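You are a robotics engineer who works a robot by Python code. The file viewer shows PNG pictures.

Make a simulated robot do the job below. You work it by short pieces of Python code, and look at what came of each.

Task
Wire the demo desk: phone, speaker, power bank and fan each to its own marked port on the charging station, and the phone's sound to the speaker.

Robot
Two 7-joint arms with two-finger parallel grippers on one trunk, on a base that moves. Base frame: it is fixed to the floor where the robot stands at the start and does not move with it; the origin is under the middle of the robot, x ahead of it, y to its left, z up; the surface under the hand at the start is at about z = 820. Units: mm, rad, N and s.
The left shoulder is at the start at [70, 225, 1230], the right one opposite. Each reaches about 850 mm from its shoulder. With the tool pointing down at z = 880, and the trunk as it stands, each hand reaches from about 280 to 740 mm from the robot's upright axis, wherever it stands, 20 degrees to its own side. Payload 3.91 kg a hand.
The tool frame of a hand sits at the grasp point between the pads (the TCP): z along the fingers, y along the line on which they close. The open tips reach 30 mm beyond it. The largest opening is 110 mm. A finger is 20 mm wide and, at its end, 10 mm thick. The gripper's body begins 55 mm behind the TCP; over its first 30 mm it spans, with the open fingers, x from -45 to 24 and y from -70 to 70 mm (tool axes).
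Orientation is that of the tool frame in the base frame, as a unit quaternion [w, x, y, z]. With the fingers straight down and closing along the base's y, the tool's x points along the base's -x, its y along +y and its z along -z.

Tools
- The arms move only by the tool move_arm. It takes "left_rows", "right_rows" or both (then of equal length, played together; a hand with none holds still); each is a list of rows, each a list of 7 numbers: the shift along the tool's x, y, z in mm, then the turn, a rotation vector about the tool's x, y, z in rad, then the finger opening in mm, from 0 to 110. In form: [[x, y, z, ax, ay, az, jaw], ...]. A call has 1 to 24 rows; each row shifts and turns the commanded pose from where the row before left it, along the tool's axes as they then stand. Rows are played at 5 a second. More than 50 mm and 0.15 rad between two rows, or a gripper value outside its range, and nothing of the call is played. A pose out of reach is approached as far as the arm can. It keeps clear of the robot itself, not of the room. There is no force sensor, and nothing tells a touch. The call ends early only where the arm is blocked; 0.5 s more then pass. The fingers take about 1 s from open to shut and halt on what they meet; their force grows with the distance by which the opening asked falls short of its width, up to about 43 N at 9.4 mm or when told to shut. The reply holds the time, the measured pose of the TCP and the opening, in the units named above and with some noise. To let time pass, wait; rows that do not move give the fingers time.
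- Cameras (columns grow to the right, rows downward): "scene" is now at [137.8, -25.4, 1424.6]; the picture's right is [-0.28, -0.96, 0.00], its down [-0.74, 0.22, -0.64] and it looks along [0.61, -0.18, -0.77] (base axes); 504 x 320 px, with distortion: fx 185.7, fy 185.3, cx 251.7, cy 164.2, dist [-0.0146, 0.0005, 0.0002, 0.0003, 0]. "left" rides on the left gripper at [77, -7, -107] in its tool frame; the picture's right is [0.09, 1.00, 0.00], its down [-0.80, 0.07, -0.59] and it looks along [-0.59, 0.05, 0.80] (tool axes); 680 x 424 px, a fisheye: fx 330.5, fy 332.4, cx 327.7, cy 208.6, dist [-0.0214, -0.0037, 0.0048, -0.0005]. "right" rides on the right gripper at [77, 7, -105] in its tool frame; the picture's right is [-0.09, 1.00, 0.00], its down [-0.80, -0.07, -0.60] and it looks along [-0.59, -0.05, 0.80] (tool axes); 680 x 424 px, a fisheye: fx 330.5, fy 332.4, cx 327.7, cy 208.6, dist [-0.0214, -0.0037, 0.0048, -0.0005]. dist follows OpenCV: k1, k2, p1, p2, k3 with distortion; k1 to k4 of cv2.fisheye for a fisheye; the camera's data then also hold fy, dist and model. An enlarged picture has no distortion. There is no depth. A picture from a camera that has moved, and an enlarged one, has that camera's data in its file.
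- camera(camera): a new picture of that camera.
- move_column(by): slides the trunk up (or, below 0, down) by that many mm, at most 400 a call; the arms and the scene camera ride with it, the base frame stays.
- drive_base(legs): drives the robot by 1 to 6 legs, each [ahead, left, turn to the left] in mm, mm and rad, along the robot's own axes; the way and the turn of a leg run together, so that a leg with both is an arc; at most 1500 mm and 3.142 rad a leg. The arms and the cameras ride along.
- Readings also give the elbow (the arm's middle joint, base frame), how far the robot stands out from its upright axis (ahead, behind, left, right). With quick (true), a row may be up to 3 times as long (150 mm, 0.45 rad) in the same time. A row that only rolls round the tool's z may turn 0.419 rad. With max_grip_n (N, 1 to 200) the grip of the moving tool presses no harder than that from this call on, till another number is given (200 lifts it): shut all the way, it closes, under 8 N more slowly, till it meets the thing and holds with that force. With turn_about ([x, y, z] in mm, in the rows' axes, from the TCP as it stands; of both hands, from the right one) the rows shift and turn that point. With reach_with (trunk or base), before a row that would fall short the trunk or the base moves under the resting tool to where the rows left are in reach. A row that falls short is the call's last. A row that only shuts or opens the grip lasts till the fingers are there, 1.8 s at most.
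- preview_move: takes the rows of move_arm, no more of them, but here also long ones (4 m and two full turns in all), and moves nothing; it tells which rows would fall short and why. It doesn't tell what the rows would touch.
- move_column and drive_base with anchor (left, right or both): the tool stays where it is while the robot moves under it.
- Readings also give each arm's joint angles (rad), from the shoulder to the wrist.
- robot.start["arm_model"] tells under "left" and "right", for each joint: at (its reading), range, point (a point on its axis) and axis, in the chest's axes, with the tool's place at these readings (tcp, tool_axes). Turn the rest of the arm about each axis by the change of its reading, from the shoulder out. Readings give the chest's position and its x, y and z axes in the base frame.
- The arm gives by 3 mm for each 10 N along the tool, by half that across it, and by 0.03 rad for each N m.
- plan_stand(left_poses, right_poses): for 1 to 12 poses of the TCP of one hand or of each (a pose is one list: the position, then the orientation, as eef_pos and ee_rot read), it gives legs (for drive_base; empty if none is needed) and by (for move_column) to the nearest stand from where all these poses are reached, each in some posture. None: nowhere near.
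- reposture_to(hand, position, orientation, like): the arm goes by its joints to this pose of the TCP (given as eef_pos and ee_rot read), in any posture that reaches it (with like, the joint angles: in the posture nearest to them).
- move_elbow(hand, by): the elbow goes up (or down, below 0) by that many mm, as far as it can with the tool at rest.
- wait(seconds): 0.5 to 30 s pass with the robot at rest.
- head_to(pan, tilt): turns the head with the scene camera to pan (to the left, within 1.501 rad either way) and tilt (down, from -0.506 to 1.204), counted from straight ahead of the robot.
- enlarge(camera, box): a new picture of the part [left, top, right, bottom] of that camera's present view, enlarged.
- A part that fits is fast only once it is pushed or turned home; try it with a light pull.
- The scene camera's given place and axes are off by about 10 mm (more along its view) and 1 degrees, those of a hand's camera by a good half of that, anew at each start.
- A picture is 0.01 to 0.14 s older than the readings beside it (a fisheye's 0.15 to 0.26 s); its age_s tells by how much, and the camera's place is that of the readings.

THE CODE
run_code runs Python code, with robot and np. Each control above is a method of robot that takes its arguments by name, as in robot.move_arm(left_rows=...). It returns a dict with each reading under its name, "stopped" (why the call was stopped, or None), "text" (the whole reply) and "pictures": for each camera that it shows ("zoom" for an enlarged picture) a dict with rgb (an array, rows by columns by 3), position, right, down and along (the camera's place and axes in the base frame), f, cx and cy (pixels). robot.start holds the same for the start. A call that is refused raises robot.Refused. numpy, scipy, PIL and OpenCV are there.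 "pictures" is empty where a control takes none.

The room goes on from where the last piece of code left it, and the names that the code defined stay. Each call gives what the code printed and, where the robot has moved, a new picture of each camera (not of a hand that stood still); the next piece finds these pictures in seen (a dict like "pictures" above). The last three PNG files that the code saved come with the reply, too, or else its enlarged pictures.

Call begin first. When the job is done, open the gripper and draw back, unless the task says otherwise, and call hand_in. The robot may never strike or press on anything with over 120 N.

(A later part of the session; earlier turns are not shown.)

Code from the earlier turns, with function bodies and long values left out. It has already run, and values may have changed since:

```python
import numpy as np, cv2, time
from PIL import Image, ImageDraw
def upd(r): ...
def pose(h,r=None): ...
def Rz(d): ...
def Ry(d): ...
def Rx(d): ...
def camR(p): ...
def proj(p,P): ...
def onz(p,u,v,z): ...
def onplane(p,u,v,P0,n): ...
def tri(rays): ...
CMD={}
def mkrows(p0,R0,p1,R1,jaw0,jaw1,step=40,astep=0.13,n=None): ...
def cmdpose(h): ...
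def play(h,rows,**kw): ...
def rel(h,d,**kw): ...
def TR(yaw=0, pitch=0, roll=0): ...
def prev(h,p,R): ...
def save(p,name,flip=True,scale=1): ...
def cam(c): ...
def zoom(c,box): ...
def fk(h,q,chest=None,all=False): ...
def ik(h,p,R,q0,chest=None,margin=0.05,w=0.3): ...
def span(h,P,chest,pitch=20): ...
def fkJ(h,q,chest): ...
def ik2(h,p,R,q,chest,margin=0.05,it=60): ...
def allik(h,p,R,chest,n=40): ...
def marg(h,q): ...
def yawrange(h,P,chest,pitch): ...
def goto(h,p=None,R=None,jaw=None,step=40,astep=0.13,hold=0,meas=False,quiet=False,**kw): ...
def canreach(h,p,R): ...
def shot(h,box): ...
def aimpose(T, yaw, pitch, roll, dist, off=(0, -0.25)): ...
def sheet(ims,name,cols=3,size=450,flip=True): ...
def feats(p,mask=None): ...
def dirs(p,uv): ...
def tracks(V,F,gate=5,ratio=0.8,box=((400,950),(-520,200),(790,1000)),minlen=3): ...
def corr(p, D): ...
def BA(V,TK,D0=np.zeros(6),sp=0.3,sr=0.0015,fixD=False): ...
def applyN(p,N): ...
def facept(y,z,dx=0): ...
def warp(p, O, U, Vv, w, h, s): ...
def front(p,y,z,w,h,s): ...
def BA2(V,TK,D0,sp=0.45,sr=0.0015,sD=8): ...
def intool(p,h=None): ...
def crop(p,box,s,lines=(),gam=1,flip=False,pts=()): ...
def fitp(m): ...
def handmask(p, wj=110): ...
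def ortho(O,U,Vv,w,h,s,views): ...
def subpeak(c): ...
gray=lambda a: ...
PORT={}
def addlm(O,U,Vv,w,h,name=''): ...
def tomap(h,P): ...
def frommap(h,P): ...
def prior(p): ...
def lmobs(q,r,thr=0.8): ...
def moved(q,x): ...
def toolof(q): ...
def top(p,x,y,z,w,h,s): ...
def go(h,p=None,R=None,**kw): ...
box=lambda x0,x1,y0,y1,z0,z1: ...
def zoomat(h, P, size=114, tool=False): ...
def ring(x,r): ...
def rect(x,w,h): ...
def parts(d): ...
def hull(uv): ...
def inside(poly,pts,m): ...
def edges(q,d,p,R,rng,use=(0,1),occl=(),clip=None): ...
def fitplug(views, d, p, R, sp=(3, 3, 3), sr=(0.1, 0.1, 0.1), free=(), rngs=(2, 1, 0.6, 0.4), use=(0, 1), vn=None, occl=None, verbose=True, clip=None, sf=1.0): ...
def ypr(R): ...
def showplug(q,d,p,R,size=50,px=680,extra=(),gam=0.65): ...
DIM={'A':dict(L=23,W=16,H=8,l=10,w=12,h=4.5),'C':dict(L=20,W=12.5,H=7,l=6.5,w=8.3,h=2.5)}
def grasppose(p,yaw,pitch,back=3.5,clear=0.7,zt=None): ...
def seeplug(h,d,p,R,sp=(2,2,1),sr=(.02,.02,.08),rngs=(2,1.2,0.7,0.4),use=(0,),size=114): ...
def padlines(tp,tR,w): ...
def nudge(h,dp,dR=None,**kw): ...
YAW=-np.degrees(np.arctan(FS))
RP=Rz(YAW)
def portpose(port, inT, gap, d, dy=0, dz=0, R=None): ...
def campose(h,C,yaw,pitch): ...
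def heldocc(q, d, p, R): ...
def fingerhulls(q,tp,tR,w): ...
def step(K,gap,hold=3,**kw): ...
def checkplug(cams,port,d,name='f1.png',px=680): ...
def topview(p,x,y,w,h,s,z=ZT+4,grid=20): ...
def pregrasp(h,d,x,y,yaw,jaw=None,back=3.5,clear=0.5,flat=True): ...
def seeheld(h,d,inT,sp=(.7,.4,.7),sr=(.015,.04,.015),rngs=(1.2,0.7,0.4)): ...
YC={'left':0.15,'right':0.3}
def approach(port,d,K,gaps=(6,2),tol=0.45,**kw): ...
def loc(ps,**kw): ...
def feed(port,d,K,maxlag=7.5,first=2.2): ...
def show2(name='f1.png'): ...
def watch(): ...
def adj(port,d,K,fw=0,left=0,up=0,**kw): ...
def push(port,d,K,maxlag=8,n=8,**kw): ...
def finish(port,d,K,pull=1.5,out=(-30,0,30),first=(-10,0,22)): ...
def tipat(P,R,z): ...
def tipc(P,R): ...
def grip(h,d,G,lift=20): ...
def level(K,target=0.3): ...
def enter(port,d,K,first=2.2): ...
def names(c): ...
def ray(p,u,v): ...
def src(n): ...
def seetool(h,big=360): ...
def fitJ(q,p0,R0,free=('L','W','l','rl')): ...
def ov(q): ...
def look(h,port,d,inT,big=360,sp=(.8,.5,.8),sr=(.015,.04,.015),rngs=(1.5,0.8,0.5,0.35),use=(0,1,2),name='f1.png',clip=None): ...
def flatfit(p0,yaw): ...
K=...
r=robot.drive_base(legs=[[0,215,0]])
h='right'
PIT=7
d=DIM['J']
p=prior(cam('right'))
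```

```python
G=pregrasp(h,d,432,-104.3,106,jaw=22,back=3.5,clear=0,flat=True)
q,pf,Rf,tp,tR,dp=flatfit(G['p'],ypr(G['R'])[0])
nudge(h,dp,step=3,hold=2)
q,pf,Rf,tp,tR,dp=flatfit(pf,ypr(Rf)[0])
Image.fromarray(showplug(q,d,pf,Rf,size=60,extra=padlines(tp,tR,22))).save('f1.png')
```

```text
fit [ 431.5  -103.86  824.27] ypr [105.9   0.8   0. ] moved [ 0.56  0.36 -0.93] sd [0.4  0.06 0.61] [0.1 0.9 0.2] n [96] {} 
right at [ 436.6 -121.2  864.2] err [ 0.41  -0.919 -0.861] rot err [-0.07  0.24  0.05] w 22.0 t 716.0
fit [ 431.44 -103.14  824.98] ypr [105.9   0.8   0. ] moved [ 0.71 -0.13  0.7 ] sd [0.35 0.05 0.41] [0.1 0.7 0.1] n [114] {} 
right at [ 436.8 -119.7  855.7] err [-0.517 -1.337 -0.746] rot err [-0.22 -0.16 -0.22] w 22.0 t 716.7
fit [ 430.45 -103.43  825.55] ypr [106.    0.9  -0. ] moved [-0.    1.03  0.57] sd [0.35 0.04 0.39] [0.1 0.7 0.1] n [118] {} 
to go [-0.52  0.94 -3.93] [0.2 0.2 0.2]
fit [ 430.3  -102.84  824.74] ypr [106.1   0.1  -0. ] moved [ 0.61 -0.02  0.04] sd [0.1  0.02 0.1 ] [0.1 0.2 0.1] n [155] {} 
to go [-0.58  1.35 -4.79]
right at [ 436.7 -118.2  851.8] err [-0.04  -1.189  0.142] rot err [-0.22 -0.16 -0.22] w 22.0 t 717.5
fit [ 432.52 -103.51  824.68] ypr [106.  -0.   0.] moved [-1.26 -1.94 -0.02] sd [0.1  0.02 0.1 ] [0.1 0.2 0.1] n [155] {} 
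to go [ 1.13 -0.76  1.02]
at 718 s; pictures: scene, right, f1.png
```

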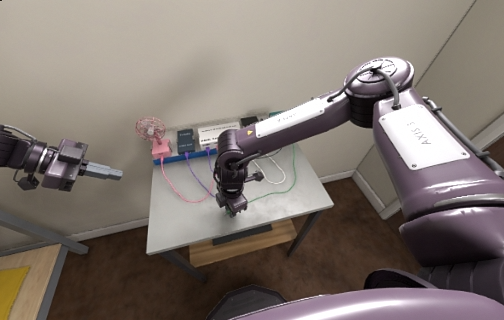

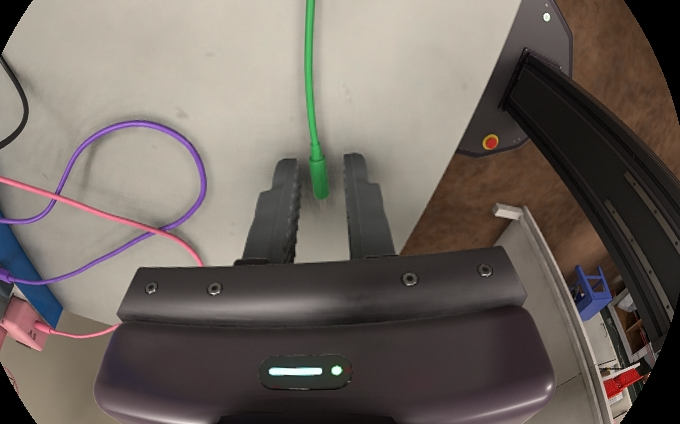

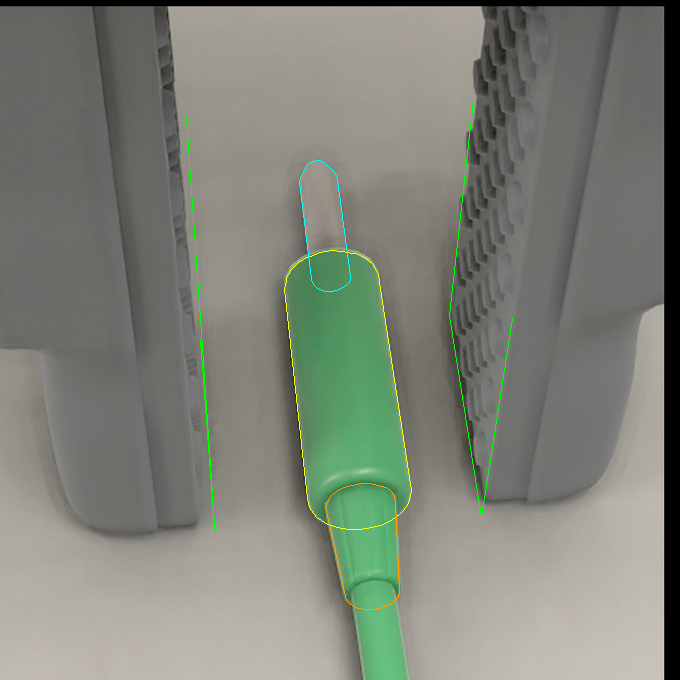

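```python
nudge(h,[0.6,-0.4,-0.4],hold=2)
q,pp,RR,tp,tR=seeplug(h,d,pf,Rf,sr=(1e-3,.01,.05),use=(0,2))
p=tR.T@(pp-tp); p[1]=YC[h]; print('in tool',p)
go(h,jaw=0,hold=2); rel(h,[0,0,25],step=10,hold=1)
q2,inT=seeheld(h,d,(p,TR(0,PIT).T),sr=(1e-3,.04,.015))
Image.fromarray(showplug(q2,d,*inT,size=60)).save('f1.png')
go(h,[455,-130,950],TR(85,PIT),step=20)
go(h,[570,-250,960],TR(20,PIT),step=20,hold=1)
z=zoom('scene',[140,110,350,260]); save(z,'f2.png',flip=False,scale=2)
```

```text
right at [ 436.9 -118.2  851.8] err [-0.44  -0.789  0.542] rot err [-0.15 -0.07 -0.22] w 22.3 t 718.2
fit [ 432.45 -102.08  824.89] ypr [106.    0.2   0. ] moved [ 1.39 -0.33  0.2 ] sd [0.31 0.04 0.35] [0.1 0.5 0.1] n [117] {} 
in tool [-13.262   0.5    27.612]
right at [ 436.8 -118.2  851.2] err [-0.54  -0.789 -0.058] rot err [ 0.17 -0.02 -0.22] w 6.8 t 719.4
right at [ 437.3 -119.4  876.8] err [-0.04  -1.989  0.542] rot err [ 0.17 -0.02 -0.22] w 6.8 t 720.4
held [-13.23   0.46  27.69] ypr rel [-0.1 -0.9 -0. ]
right at [ 454.7 -130.9  948.1] err [-0.3 -0.9 -1.9] rot err [ 0.14 -0.01 -0.2 ] w 6.8 t 721.6
right at [ 570.3 -254.1  960.2] err [ 0.3 -4.1  0.2] rot err [ 0.08 -0.2  -0.04] w 6.8 t 724.0
at 724 s; pictures: scene, right, f1.png, f2.png
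```

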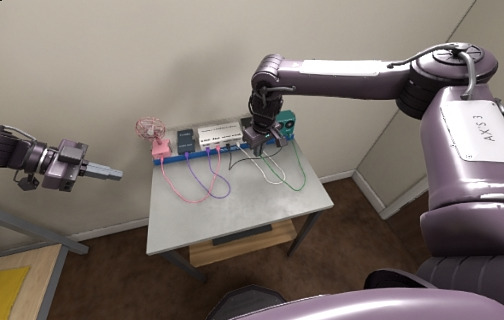

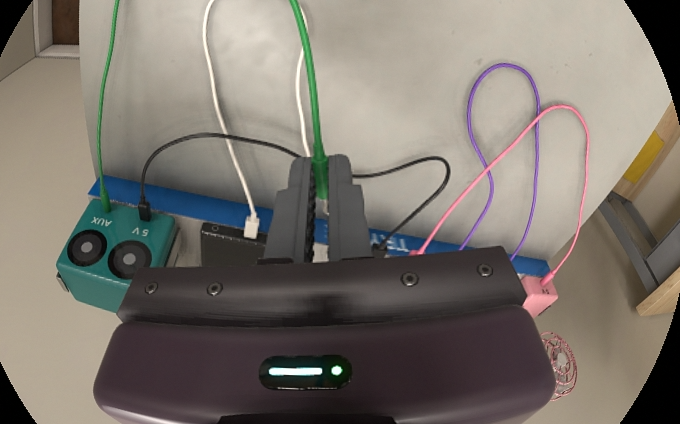

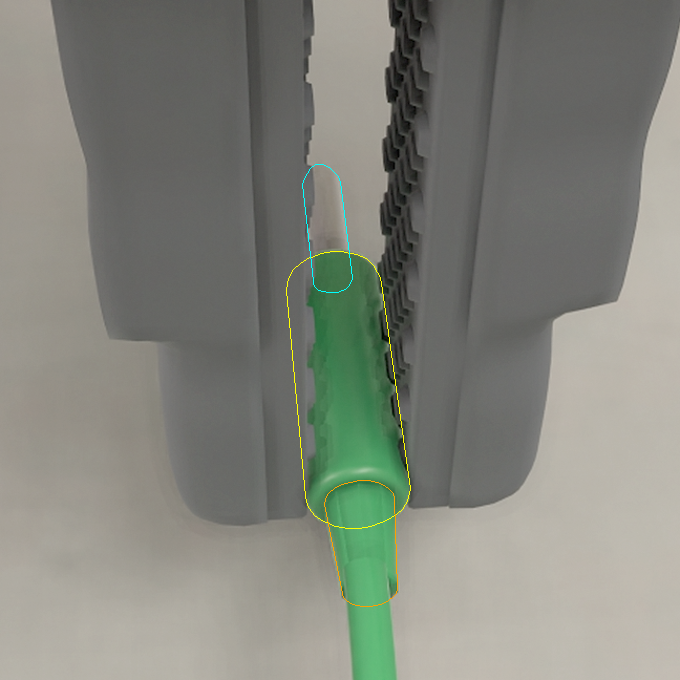

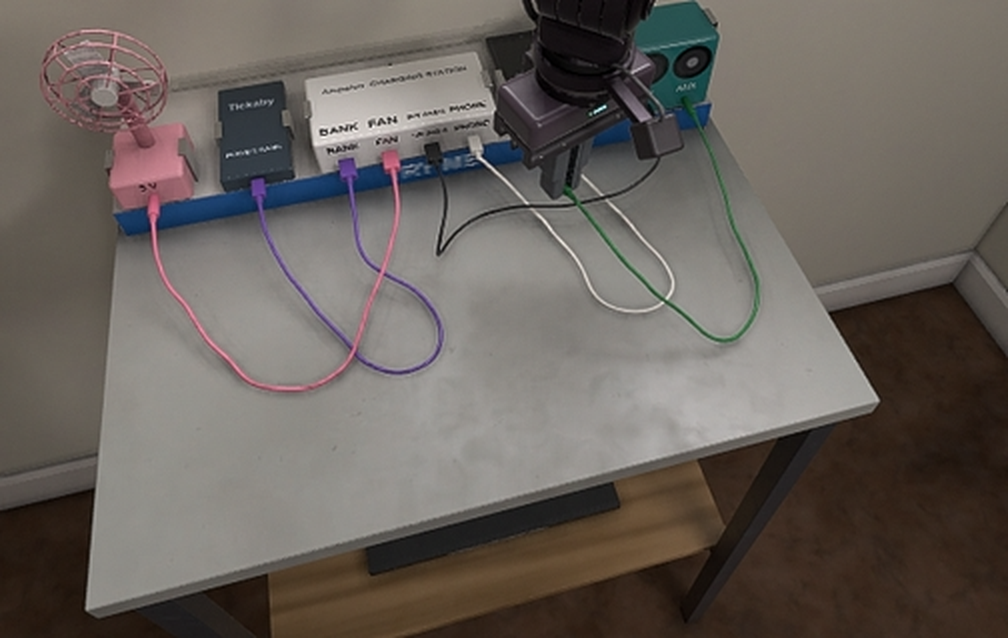

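```python
go(h,[615,-310,945],TR(3,PIT),step=20,hold=0)
r=robot.drive_base(legs=[[0,-155,0.011]],anchor='right'); upd(r); CMD.clear(); print(r['robot x, y, heading'],r['stopped'],pose('right')[0],pose('left')[0])
tp_,tR_=portpose('jack',inT,22,d,R=TR(YAW,PIT)); print(tp_)
go(h,tp_+[-5,0,20],tR_,step=15)
p_,R_=campose('left',[614,PORT['jack'][1]+258,950],-90,45); print(p_)
go('left',p_+[-20,60,60],R_,hold=0); go('left',p_,R_,hold=1)
tp_,tR_=portpose('jack',inT,13,d,R=TR(YAW,PIT))
go(h,tp_+[0,0,1],tR_,step=8,hold=2)
K=look(h,'jack',d,inT)
```

```text
right at [ 613.8 -309.6  942.4] err [-1.2  0.4 -2.6] rot err [-0.07  0.   -0.02] w 6.8 t 725.4
[15.1, -238.4, 0.012] None [ 615.7 -309.5  942.7] [ 518.7   13.8 1040.5]
[ 658.457 -321.08   889.289]
right at [ 653.1 -323.   910.9] err [-0.357 -1.92   1.611] rot err [-0.07  0.01  0.47] w 6.8 t 731.2
[ 624.11  -203.185  922.908]
left at [ 602.3 -142.3  983.2] err [-1.81   0.885  0.292] rot err [-0.26 -0.03 -0.07] w 0.0 t 733.4
left at [ 625.4 -198.   921.1] err [ 1.29   5.185 -1.808] rot err [-0.26 -0.03 -0.07] w 0.0 t 734.8
right at [ 668.3 -324.1  891.5] err [ 0.845 -2.819  1.211] rot err [-0.07  0.01  0.47] w 6.8 t 736.0
tip-port (in,left,up) [-11.38  -1.48   0.99] plug ypr [ 0.7 -0.2  0.1] in tool [-13.29   0.52  27.61] [ 0.1 -0.1  0. ] tcp-read [ 0.7  0.8 -1.5] lm 49 20
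at 736 s; pictures: scene, right, left, f1.png
```

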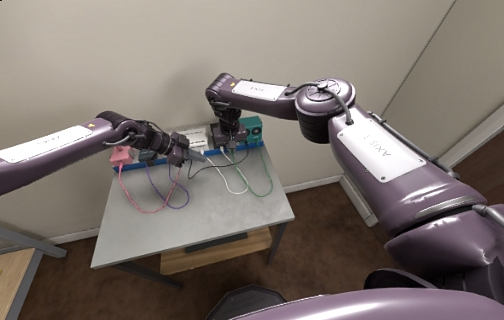

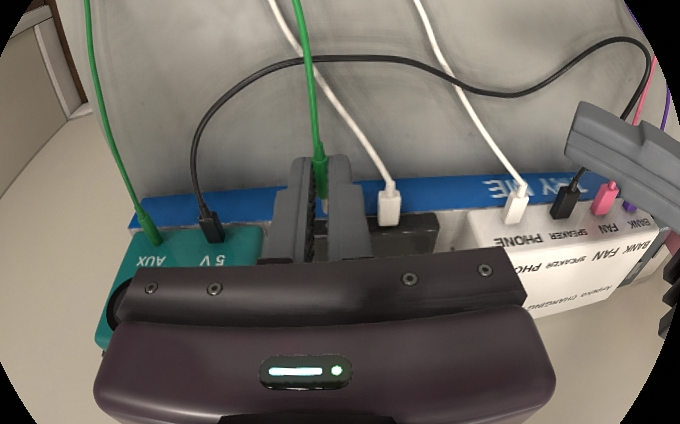

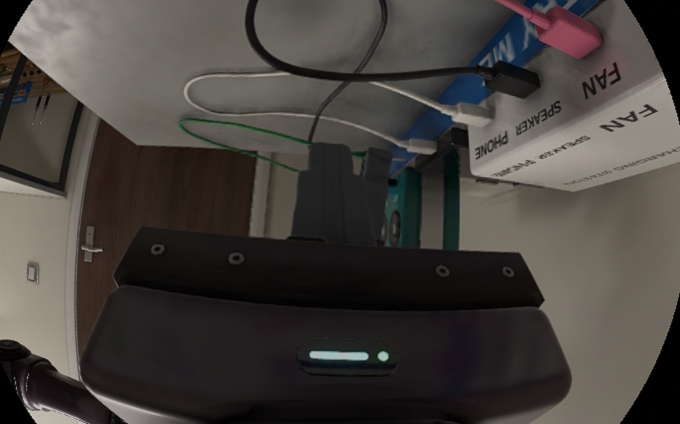

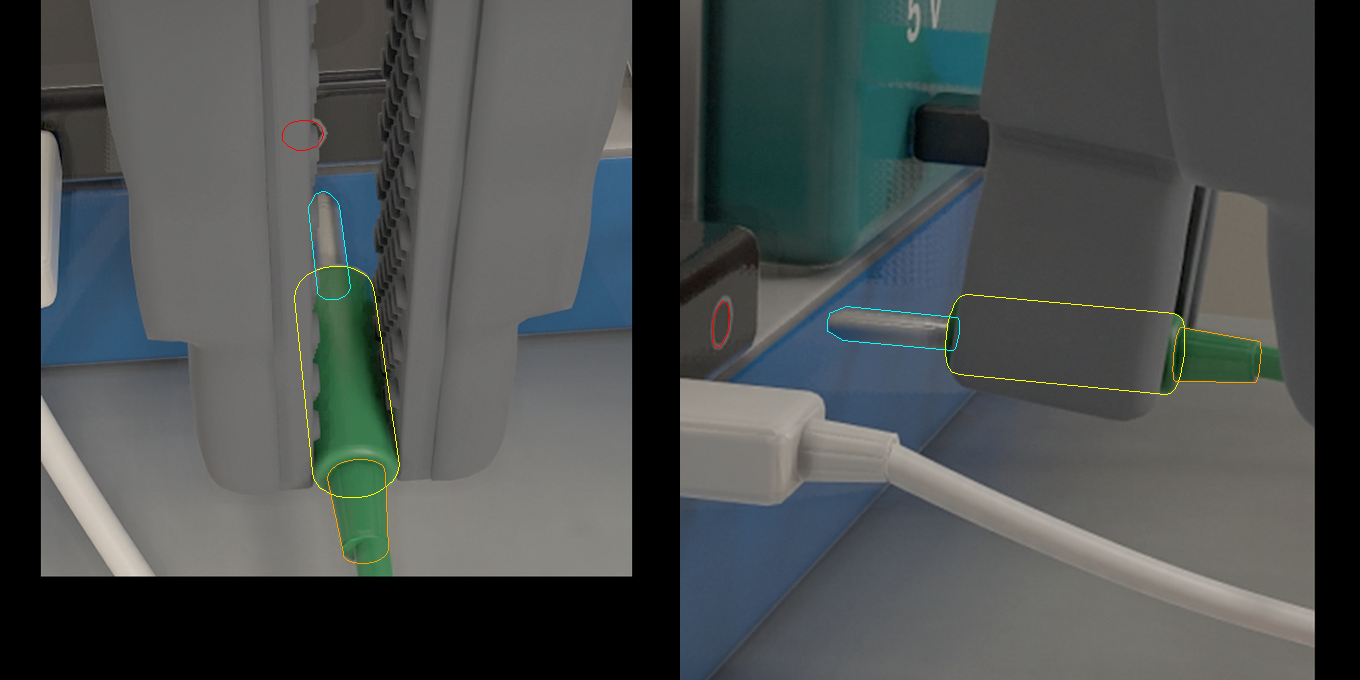

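```python
LP=cmdpose('left')
p_,R_=campose('left',[620,-64,950],-90,64); print(p_)
go('left',p_,R_,hold=2)
z=zoomat('left',[695,-375,948],size=120); q=prior(z)
im=Image.fromarray((255*(z['rgb']/255.)**0.55).astype(np.uint8)); dr=ImageDraw.Draw(im)
for zz in (940,945,950,955):
    dr.line([tuple(x) for x in proj(q,[[709.5,-366,zz],[730,-366,zz]])],fill='red')
im.rotate(180).resize((1000,1000),Image.LANCZOS).save('f1.png')
```

```text
[ 630.11  -204.598  969.759]
left at [ 631.4 -201.2  969.5] err [ 1.29   3.398 -0.259] rot err [ 0.02  0.25 -0.06] w 0.0 t 737.2
at 737 s; pictures: scene, left, f1.png
```

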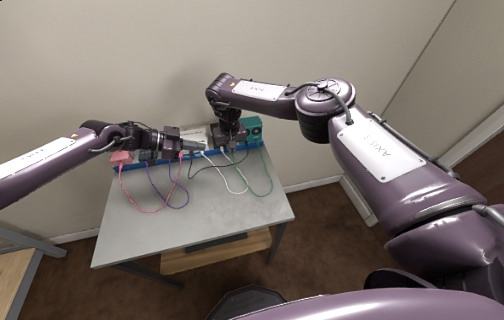

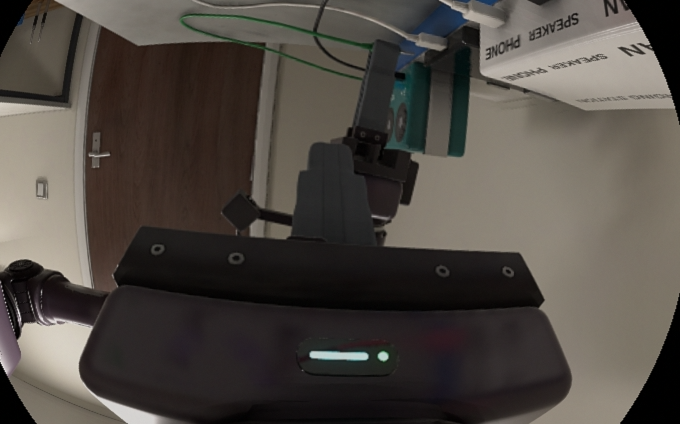

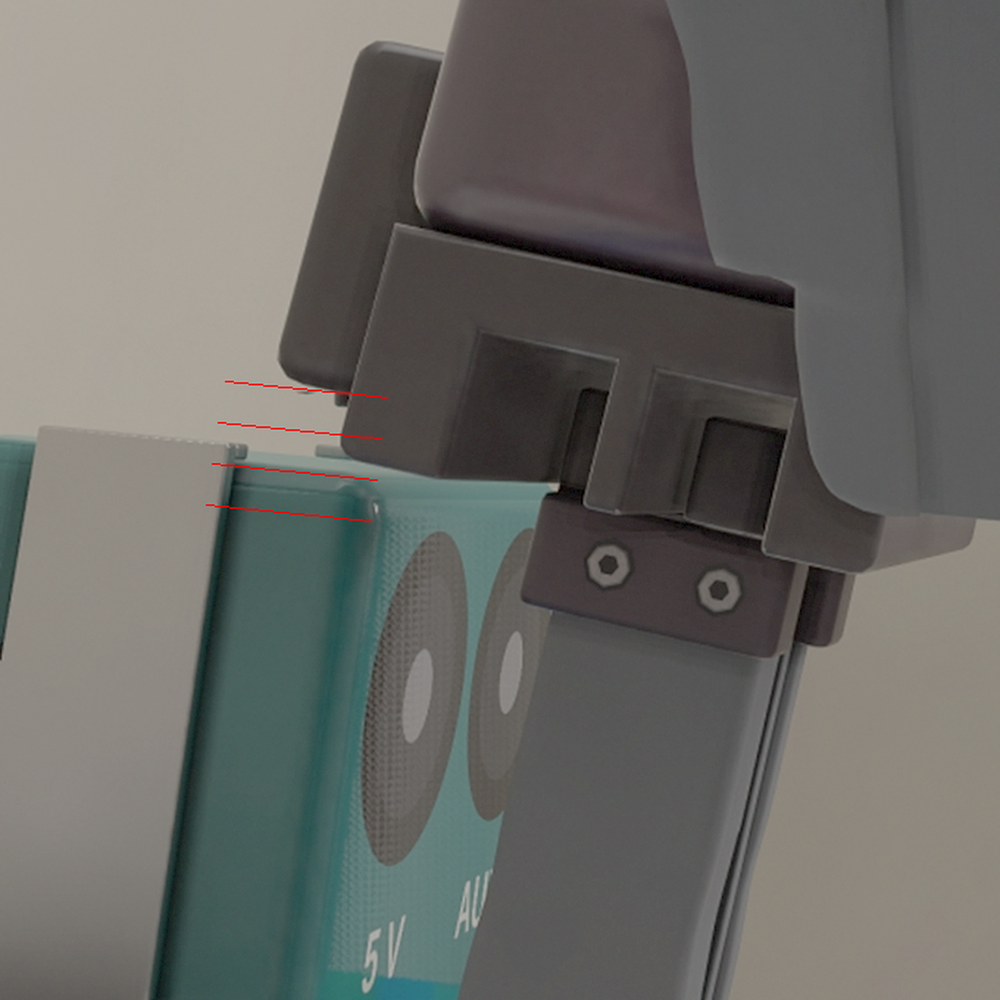

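```python
go('left',*LP,hold=2)
K=look(h,'jack',d,K['inT'])
nudge(h,[0,0,0],Rz(-0.6),hold=1,quiet=True)
K=look(h,'jack',d,K['inT'])
K=approach('jack',d,K,tol=0.45); print(K['err'])
```

```text
left at [ 624.1 -202.6  923.1] err [-0.01   0.585  0.192] rot err [ 0.1  -0.18 -0.01] w 0.0 t 738.3
tip-port (in,left,up) [-11.34  -2.49   1.11] plug ypr [ 0.6 -0.2  0.1] in tool [-13.25   0.55  27.61] [ 0.1 -0.2  0. ] tcp-read [ 0.6  0.  -1.4] lm 48 20
tip-port (in,left,up) [-11.26  -2.12   1.18] plug ypr [-0.4 -0.3  0.1] in tool [-13.34   0.55  27.63] [ 0.1 -0.2 -0. ] tcp-read [ 1.7 -0.3  0.2] lm 51 20
step [ 5.3   2.   -1.18]
tip-port (in,left,up) [-8.4   0.18  0.73] plug ypr [-0.4 -0.2  0.1] in tool [-13.32   0.55  27.63] [ 0.1 -0.2 -0. ] tcp-read [ 0.4  1.  -0.5] lm 51 19
step [ 6.39 -0.32 -0.73]
tip-port (in,left,up) [-1.26 -0.48 -0.55] plug ypr [-0.4 -0.3  0. ] in tool [-13.49   0.52  27.82] [ 0.  -0.2 -0. ] tcp-read [-0.5 -1.8  0.7] lm 50 15
step [-0.03  0.48  0.55]
tip-port (in,left,up) [-1.92 -0.17  0.61] plug ypr [-0.4 -0.3  0.1] in tool [-13.47   0.52  27.85] [ 0.  -0.2 -0. ] tcp-read [-0.9 -0.6  1. ] lm 51 16
step [ 0.    0.17 -0.61]
tip-port (in,left,up) [-1.    0.8  -0.42] plug ypr [-0.4 -0.3  0.1] in tool [-13.48   0.52  27.86] [ 0.  -0.2 -0. ] tcp-read [ 1.5 -1.1 -0. ] lm 48 15
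step [-0.32 -0.8   0.42]
tip-port (in,left,up) [-1.37  0.7   0.72] plug ypr [-0.4 -0.3  0.1] in tool [-13.47   0.51  27.85] [ 0.  -0.2 -0. ] tcp-read [ 1.3 -0.3 -0.1] lm 50 15
step [-0.02 -0.7  -0.72]
tip-port (in,left,up) [-1.97 -0.3  -0.19] plug ypr [-0.4 -0.2  0.1] in tool [-13.53   0.52  27.84] [ 0.  -0.2 -0. ] tcp-read [0.7 0.3 0.1] lm 51 16
[-1.97  -0.298 -0.193]
at 746 s; pictures: scene, right, left, f1.png
```

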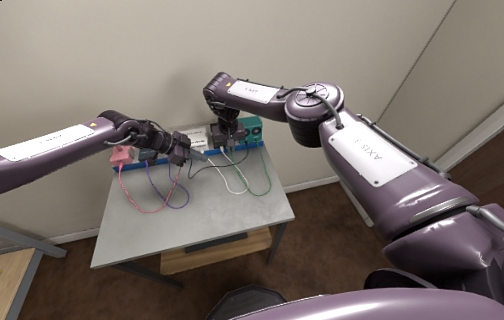

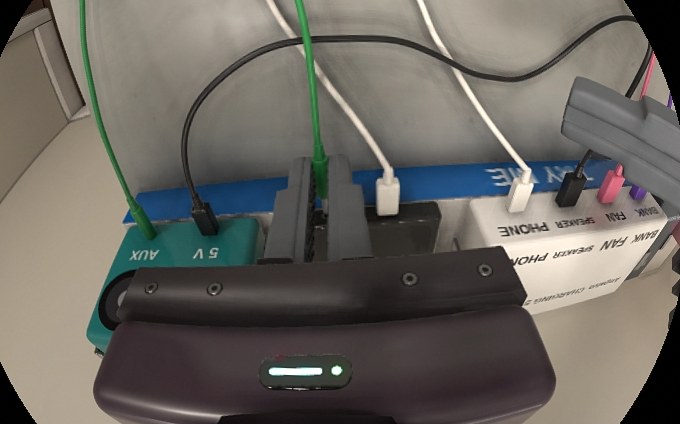

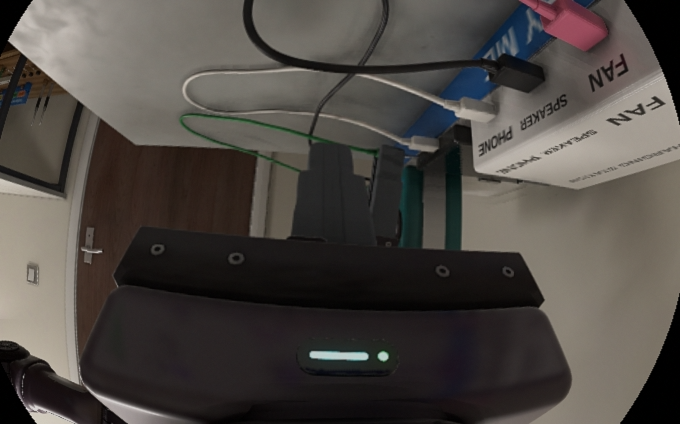

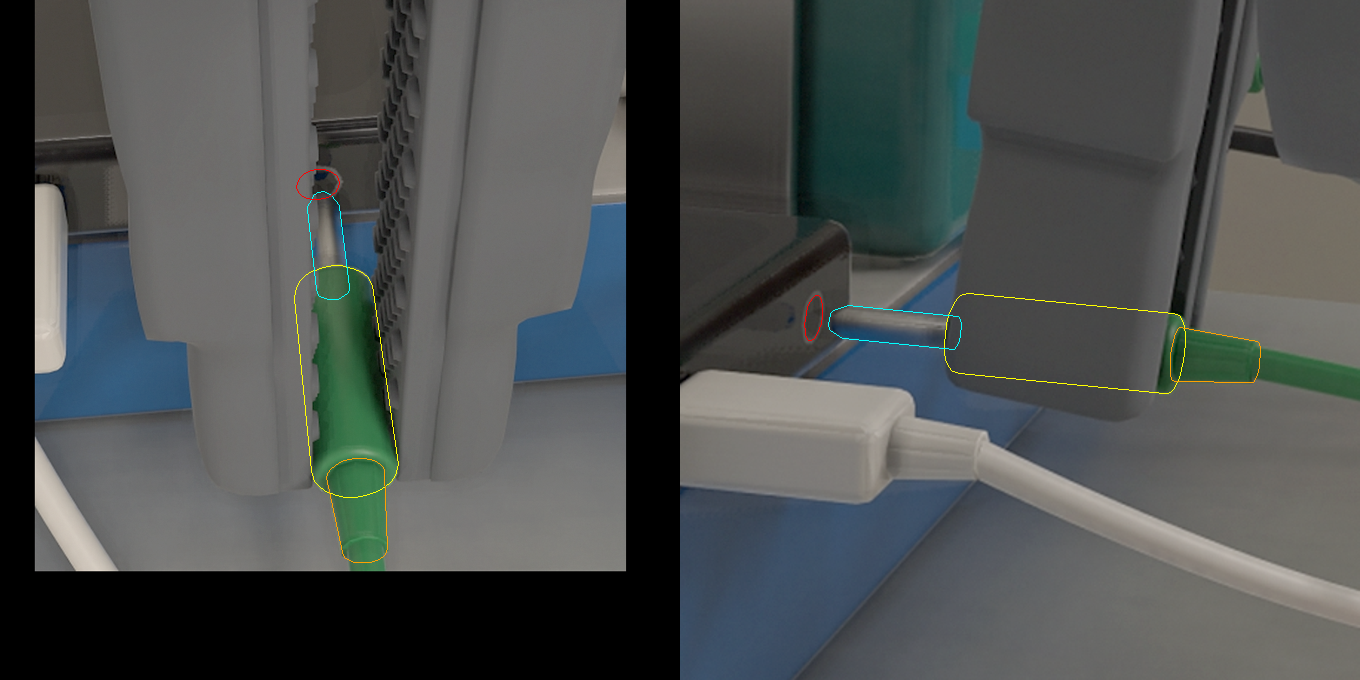

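```python
K=enter('jack',d,K); print(K['err'])
if K['err'][0]>0.5: K=push('jack',d,K,maxlag=6.5,n=3)
```

```text
step [4.18 0.2  0.46]
tip-port (in,left,up) [2.57 0.15 0.22] plug ypr [-0.4 -0.3  0. ] in tool [-13.62   0.49  27.84] [ 0.  -0.2 -0. ] tcp-read [-0.5 -0.2 -0.5] lm 52 15
  lag -0.37
[2.567 0.146 0.215]
tip-port (in,left,up) [4.55 0.11 0.19] plug ypr [-0.4 -0.5  0.1] in tool [-13.64   0.49  27.85] [ 0.  -0.1 -0. ] tcp-read [ 1.4 -1.   0.4] lm 51 15
  lag 0.65 arm err [-2.7 -0.2  0.7]
tip-port (in,left,up) [7.83 0.11 0.18] plug ypr [-0.4 -0.6  0.1] in tool [-13.7    0.48  27.85] [ 0.  -0.2 -0. ] tcp-read [ 0.2 -1.  -0.5] lm 50 15
  lag 0.37 arm err [-1.2 -0.1  1.5]
tip-port (in,left,up) [9.03 0.14 0.2 ] plug ypr [-0.4 -0.8  0.1] in tool [-13.72   0.5   27.85] [ 0.1 -0.1 -0. ] tcp-read [ 0.5 -0.3  0.2] lm 50 15
  lag 2.17 arm err [-3.2 -0.8  1. ]
at 750 s; pictures: scene, right, f1.png
```

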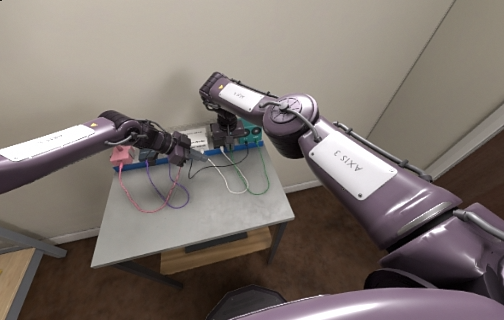

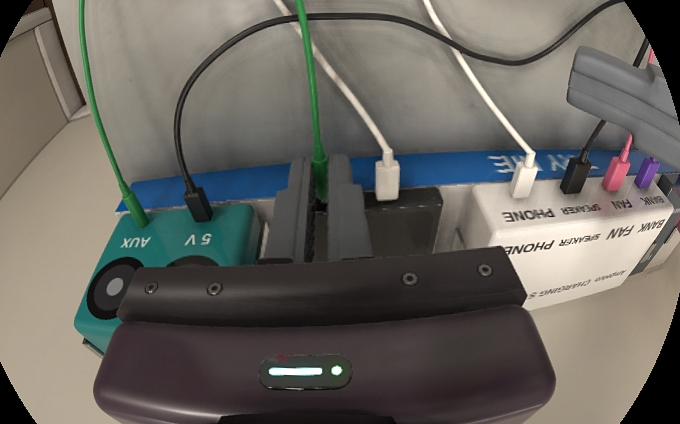

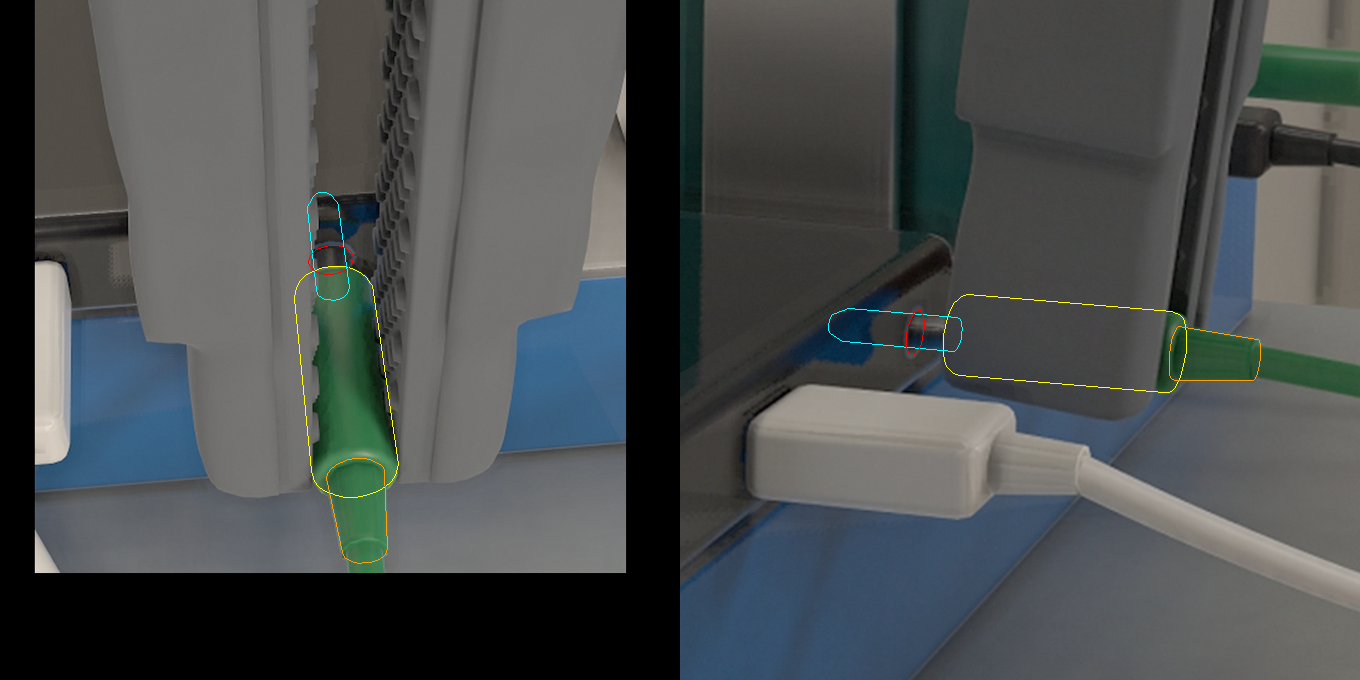

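```python
K=push('jack',d,K,maxlag=6.5,n=5)
```

```text
tip-port (in,left,up) [10.02  0.1   0.21] plug ypr [-0.5 -0.9  0. ] in tool [-13.66   0.47  27.79] [ 0.  -0.1 -0. ] tcp-read [ 0.1 -0.3 -0.2] lm 50 15
  lag 4.18 arm err [-4.7 -0.6  1.2]
tip-port (in,left,up) [13.62 -0.06  0.46] plug ypr [-0.7 -0.3 -0. ] in tool [-13.45   0.37  27.61] [-0.2  0.4 -0. ] tcp-read [ 0.9 -0.2 -0.5] lm 49 15
  lag 3.58 arm err [-4.7 -0.8  1.2]
tip-port (in,left,up) [13.88 -0.08  0.28] plug ypr [-0.7 -0.8 -0. ] in tool [-13.4    0.36  27.72] [-0.2  0.2 -0. ] tcp-read [ 0.9 -0.1 -0.5] lm 49 15
  lag 5.32 arm err [-6.3 -0.9  1.4]
at 753 s; pictures: scene, right, f1.png
```

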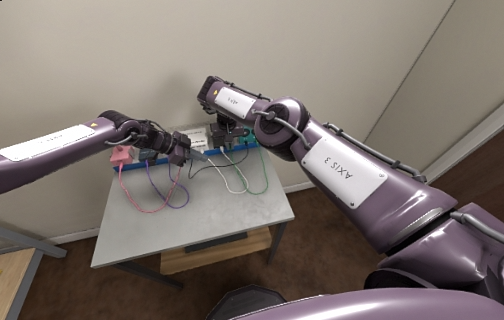

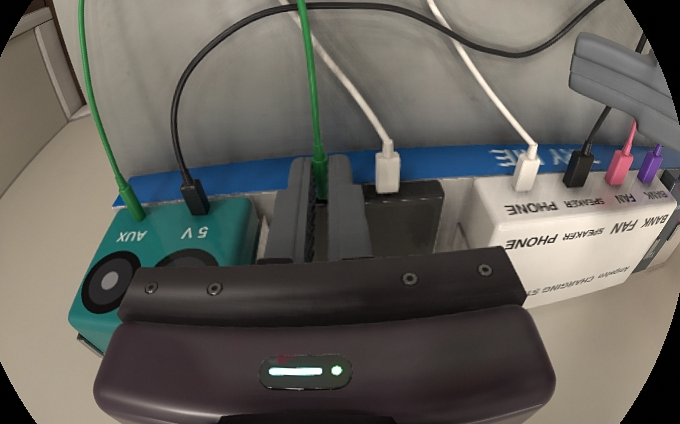

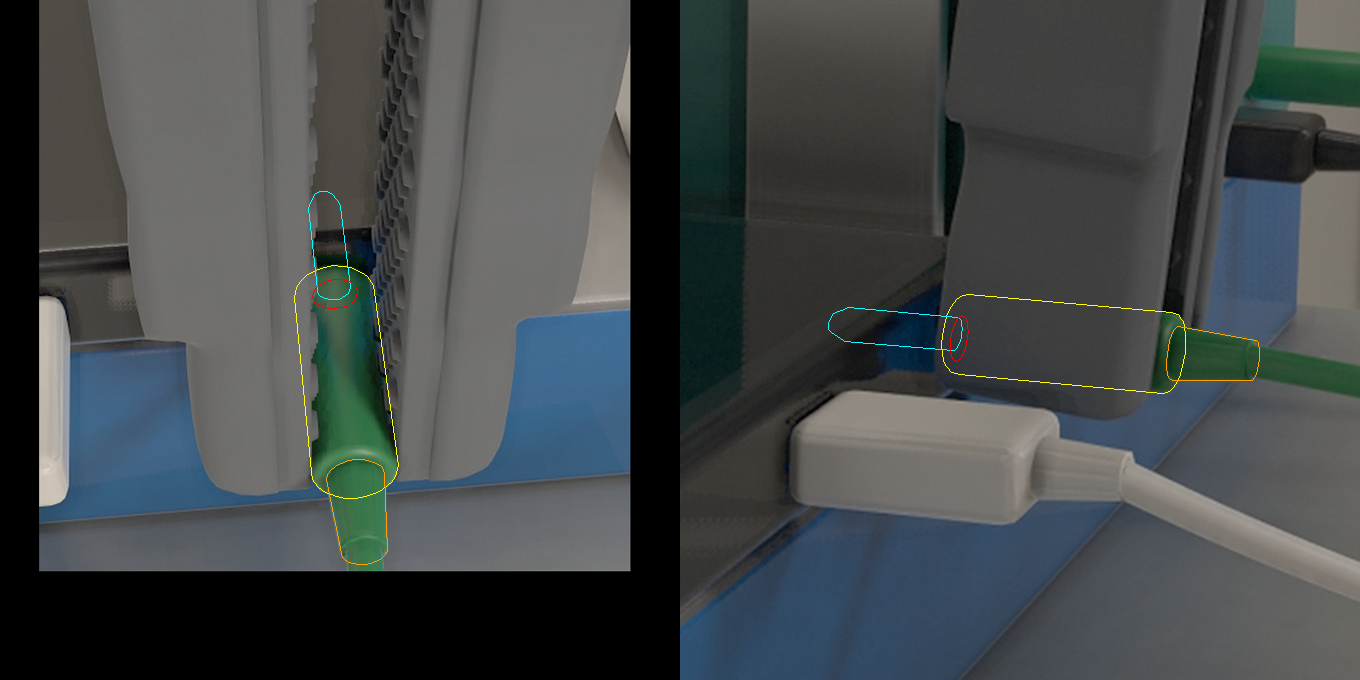

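```python
vs=finish('jack',d,K,pull=1.0)
```

```text
right at [ 693.2 -321.5  889.9] err [-0.446 -1.019  1.555] rot err [-0.12 -0.22  0.04] w 6.8 t 755.3
tip-port (in,left,up) [13.88 -0.07  0.32] plug ypr [-0.7  0.1 -0. ] in tool [-13.38   0.36  27.77] [-0.2  0.1 -0. ] tcp-read [ 1.  -0.1 -0.5] lm 48 15
came out by -0.0
right at [ 653.7 -322.2  942.7] err [-1.446 -1.685  2.355] rot err [-0.01  0.    0.16] w 19.7 t 760.6
jack body front to face (in,left,up) [0.48 0.39 0.37] ypr [-0.4 -0.3  0.2]
at 761 s; pictures: scene, right, f1.png
```

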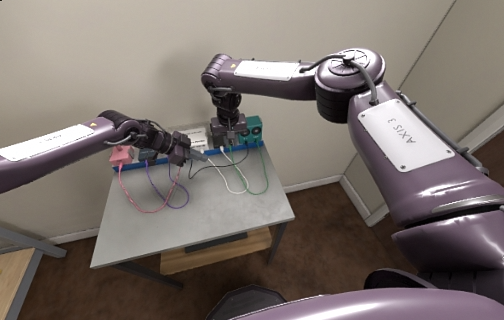

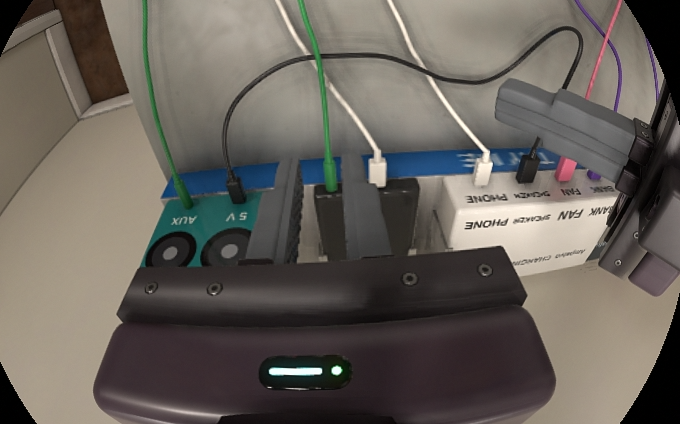

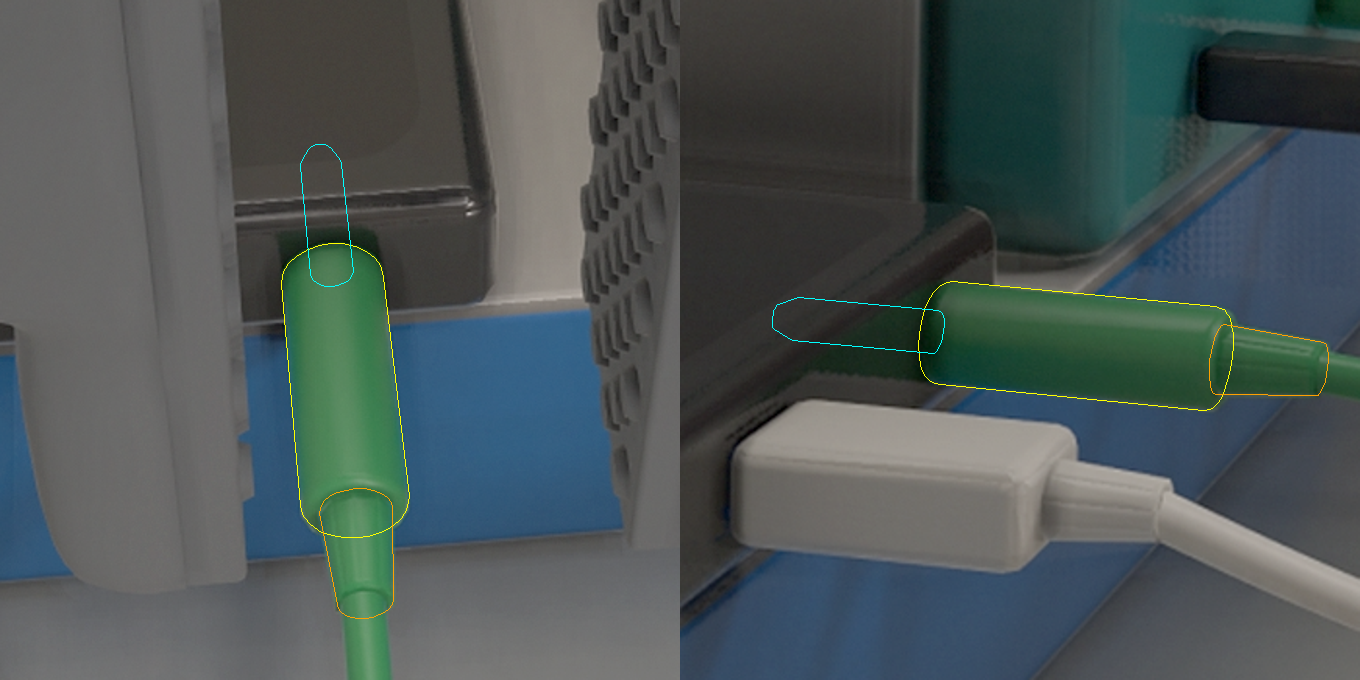

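```python
go('right',[610,-345,975],TR(YAW,5),jaw=70,hold=2)
KIND={'fan':'B','bank':'C','sBANK':'A','sFAN':'A','sSPK':'A','sPHONE':'C','phone':'C','jack':'J','spk':'M','aux':'J'}
def verify(ports,cams,name):
    cols=[]
    for k in ports:
        vs=checkplug(cams,k,DIM[KIND[k]],name=None)
        cols.append(np.vstack([showplug(v,DIM[KIND[k]],PORT[k]+[0,0.25,0.35],RP,size=50,px=340) for v in vs]))
    Image.fromarray(np.hstack(cols)).save(name)
verify(['sPHONE','phone','jack','spk','aux'],['right','left'],'f1.png')
```

```text
right at [ 610.2 -348.8  976. ] err [ 0.2 -3.8  1. ] rot err [-0.06  0.07  0.02] w 70.0 t 761.7
sPHONE body front to face (in,left,up) [0.09 0.28 0.53] ypr [ 0.1  0.3 -2.1]
phone body front to face (in,left,up) [ 0.14 -0.25  0.29] ypr [-0.7 -0.2 -3.3]
jack body front to face (in,left,up) [0.39 0.34 0.37] ypr [-0.3 -0.3 -0.6]
spk body front to face (in,left,up) [-0.22  0.36  0.31] ypr [ 0.2  0.  -1. ]
aux body front to face (in,left,up) [ 0.29 -0.25  0.31] ypr [-1.  -0.5  0.1]
at 762 s; pictures: scene, right, f1.png
```

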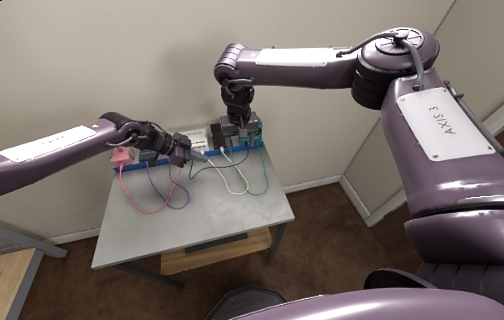

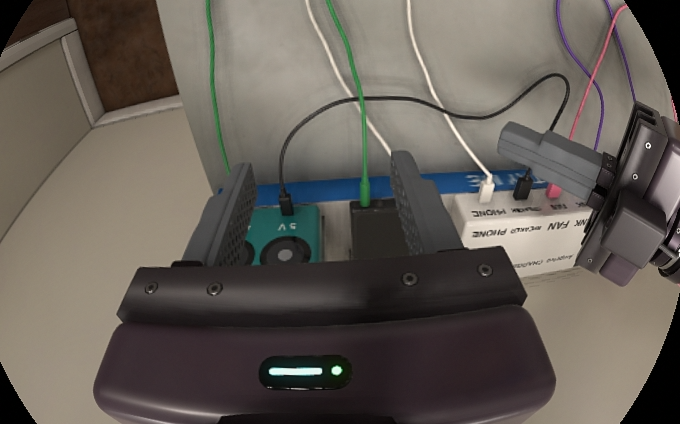

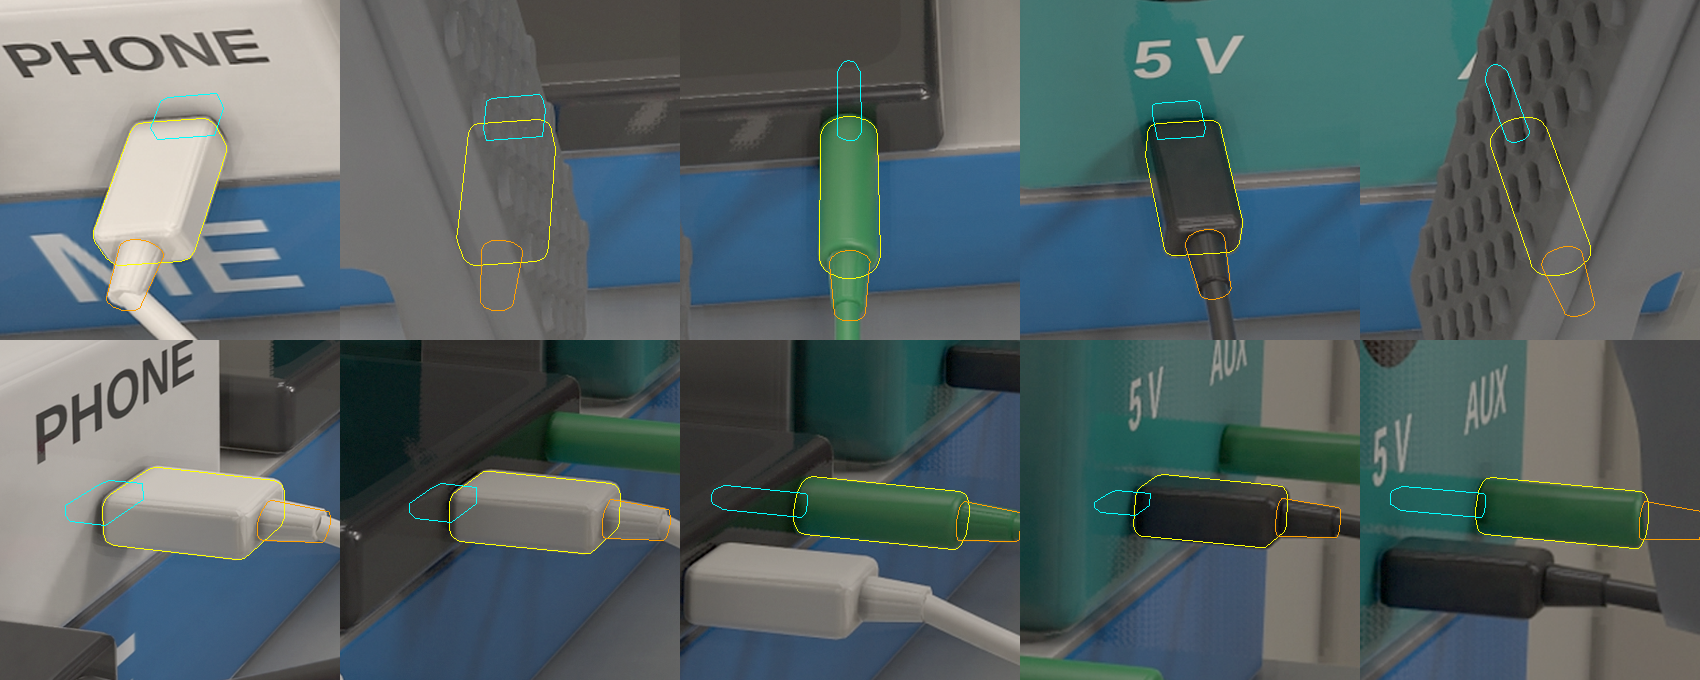

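```python
go('left',[570,-120,1010],TR(-70,35),hold=0); go('left',[580,-40,1010],TR(0,12),jaw=110,hold=0)
go('right',[560,-340,1010],TR(40,20),jaw=0,hold=0)
p_,R_=campose('right',[600,-390,985],90,48); print(p_)
go('right',p_,R_,hold=1)
go('left',[590,-75,1000],TR(0,12),hold=2)
verify(['sBANK','sFAN','sSPK'],['left','right'],'f1.png')
go('left',[570,60,1000],TR(0,12),hold=2)
verify(['fan','bank'],['left','right'],'f2.png')
```

```text
left at [ 568.7 -121.4 1011.1] err [-1.3 -1.4  1.1] rot err [ 0.02 -0.12 -0.07] w 0.0 t 763.0
left at [ 578.5  -40.3 1009.4] err [-1.5 -0.3 -0.6] rot err [0.09 0.18 0.24] w 110.0 t 765.5
right at [ 558.5 -341.1 1010.9] err [-1.5 -1.1  0.9] rot err [0.02 0.02 0.26] w 0.0 t 767.2
[ 610.551 -244.692  969.69 ]
right at [ 611.1 -245.5  971.7] err [ 0.549 -0.808  2.01 ] rot err [-0.02  0.01  0.18] w 0.0 t 769.7
left at [ 588.1  -72.6 1002.8] err [-1.9  2.4  2.8] rot err [ 0.01  0.07 -0.11] w 110.0 t 771.5
sBANK body front to face (in,left,up) [-0.14 -0.07  0.4 ] ypr [-0.   0.3  0.7]
sFAN body front to face (in,left,up) [0.01 0.25 0.45] ypr [-0.   0.4  0.8]
sSPK body front to face (in,left,up) [0.01 0.25 0.33] ypr [ 0.1  0.1 -0.3]
left at [ 571.6   59.5 1003. ] err [ 1.6 -0.5  3. ] rot err [ 0.01  0.07 -0.11] w 110.0 t 773.6
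fan body front to face (in,left,up) [ 0.18 -0.05  0.11] ypr [ 0.4  0.1 -0. ]
bank body front to face (in,left,up) [ 0.08 -0.09  0.36] ypr [0.2 0.5 1.4]
at 774 s; pictures: scene, right, left, f1.png, f2.png
```

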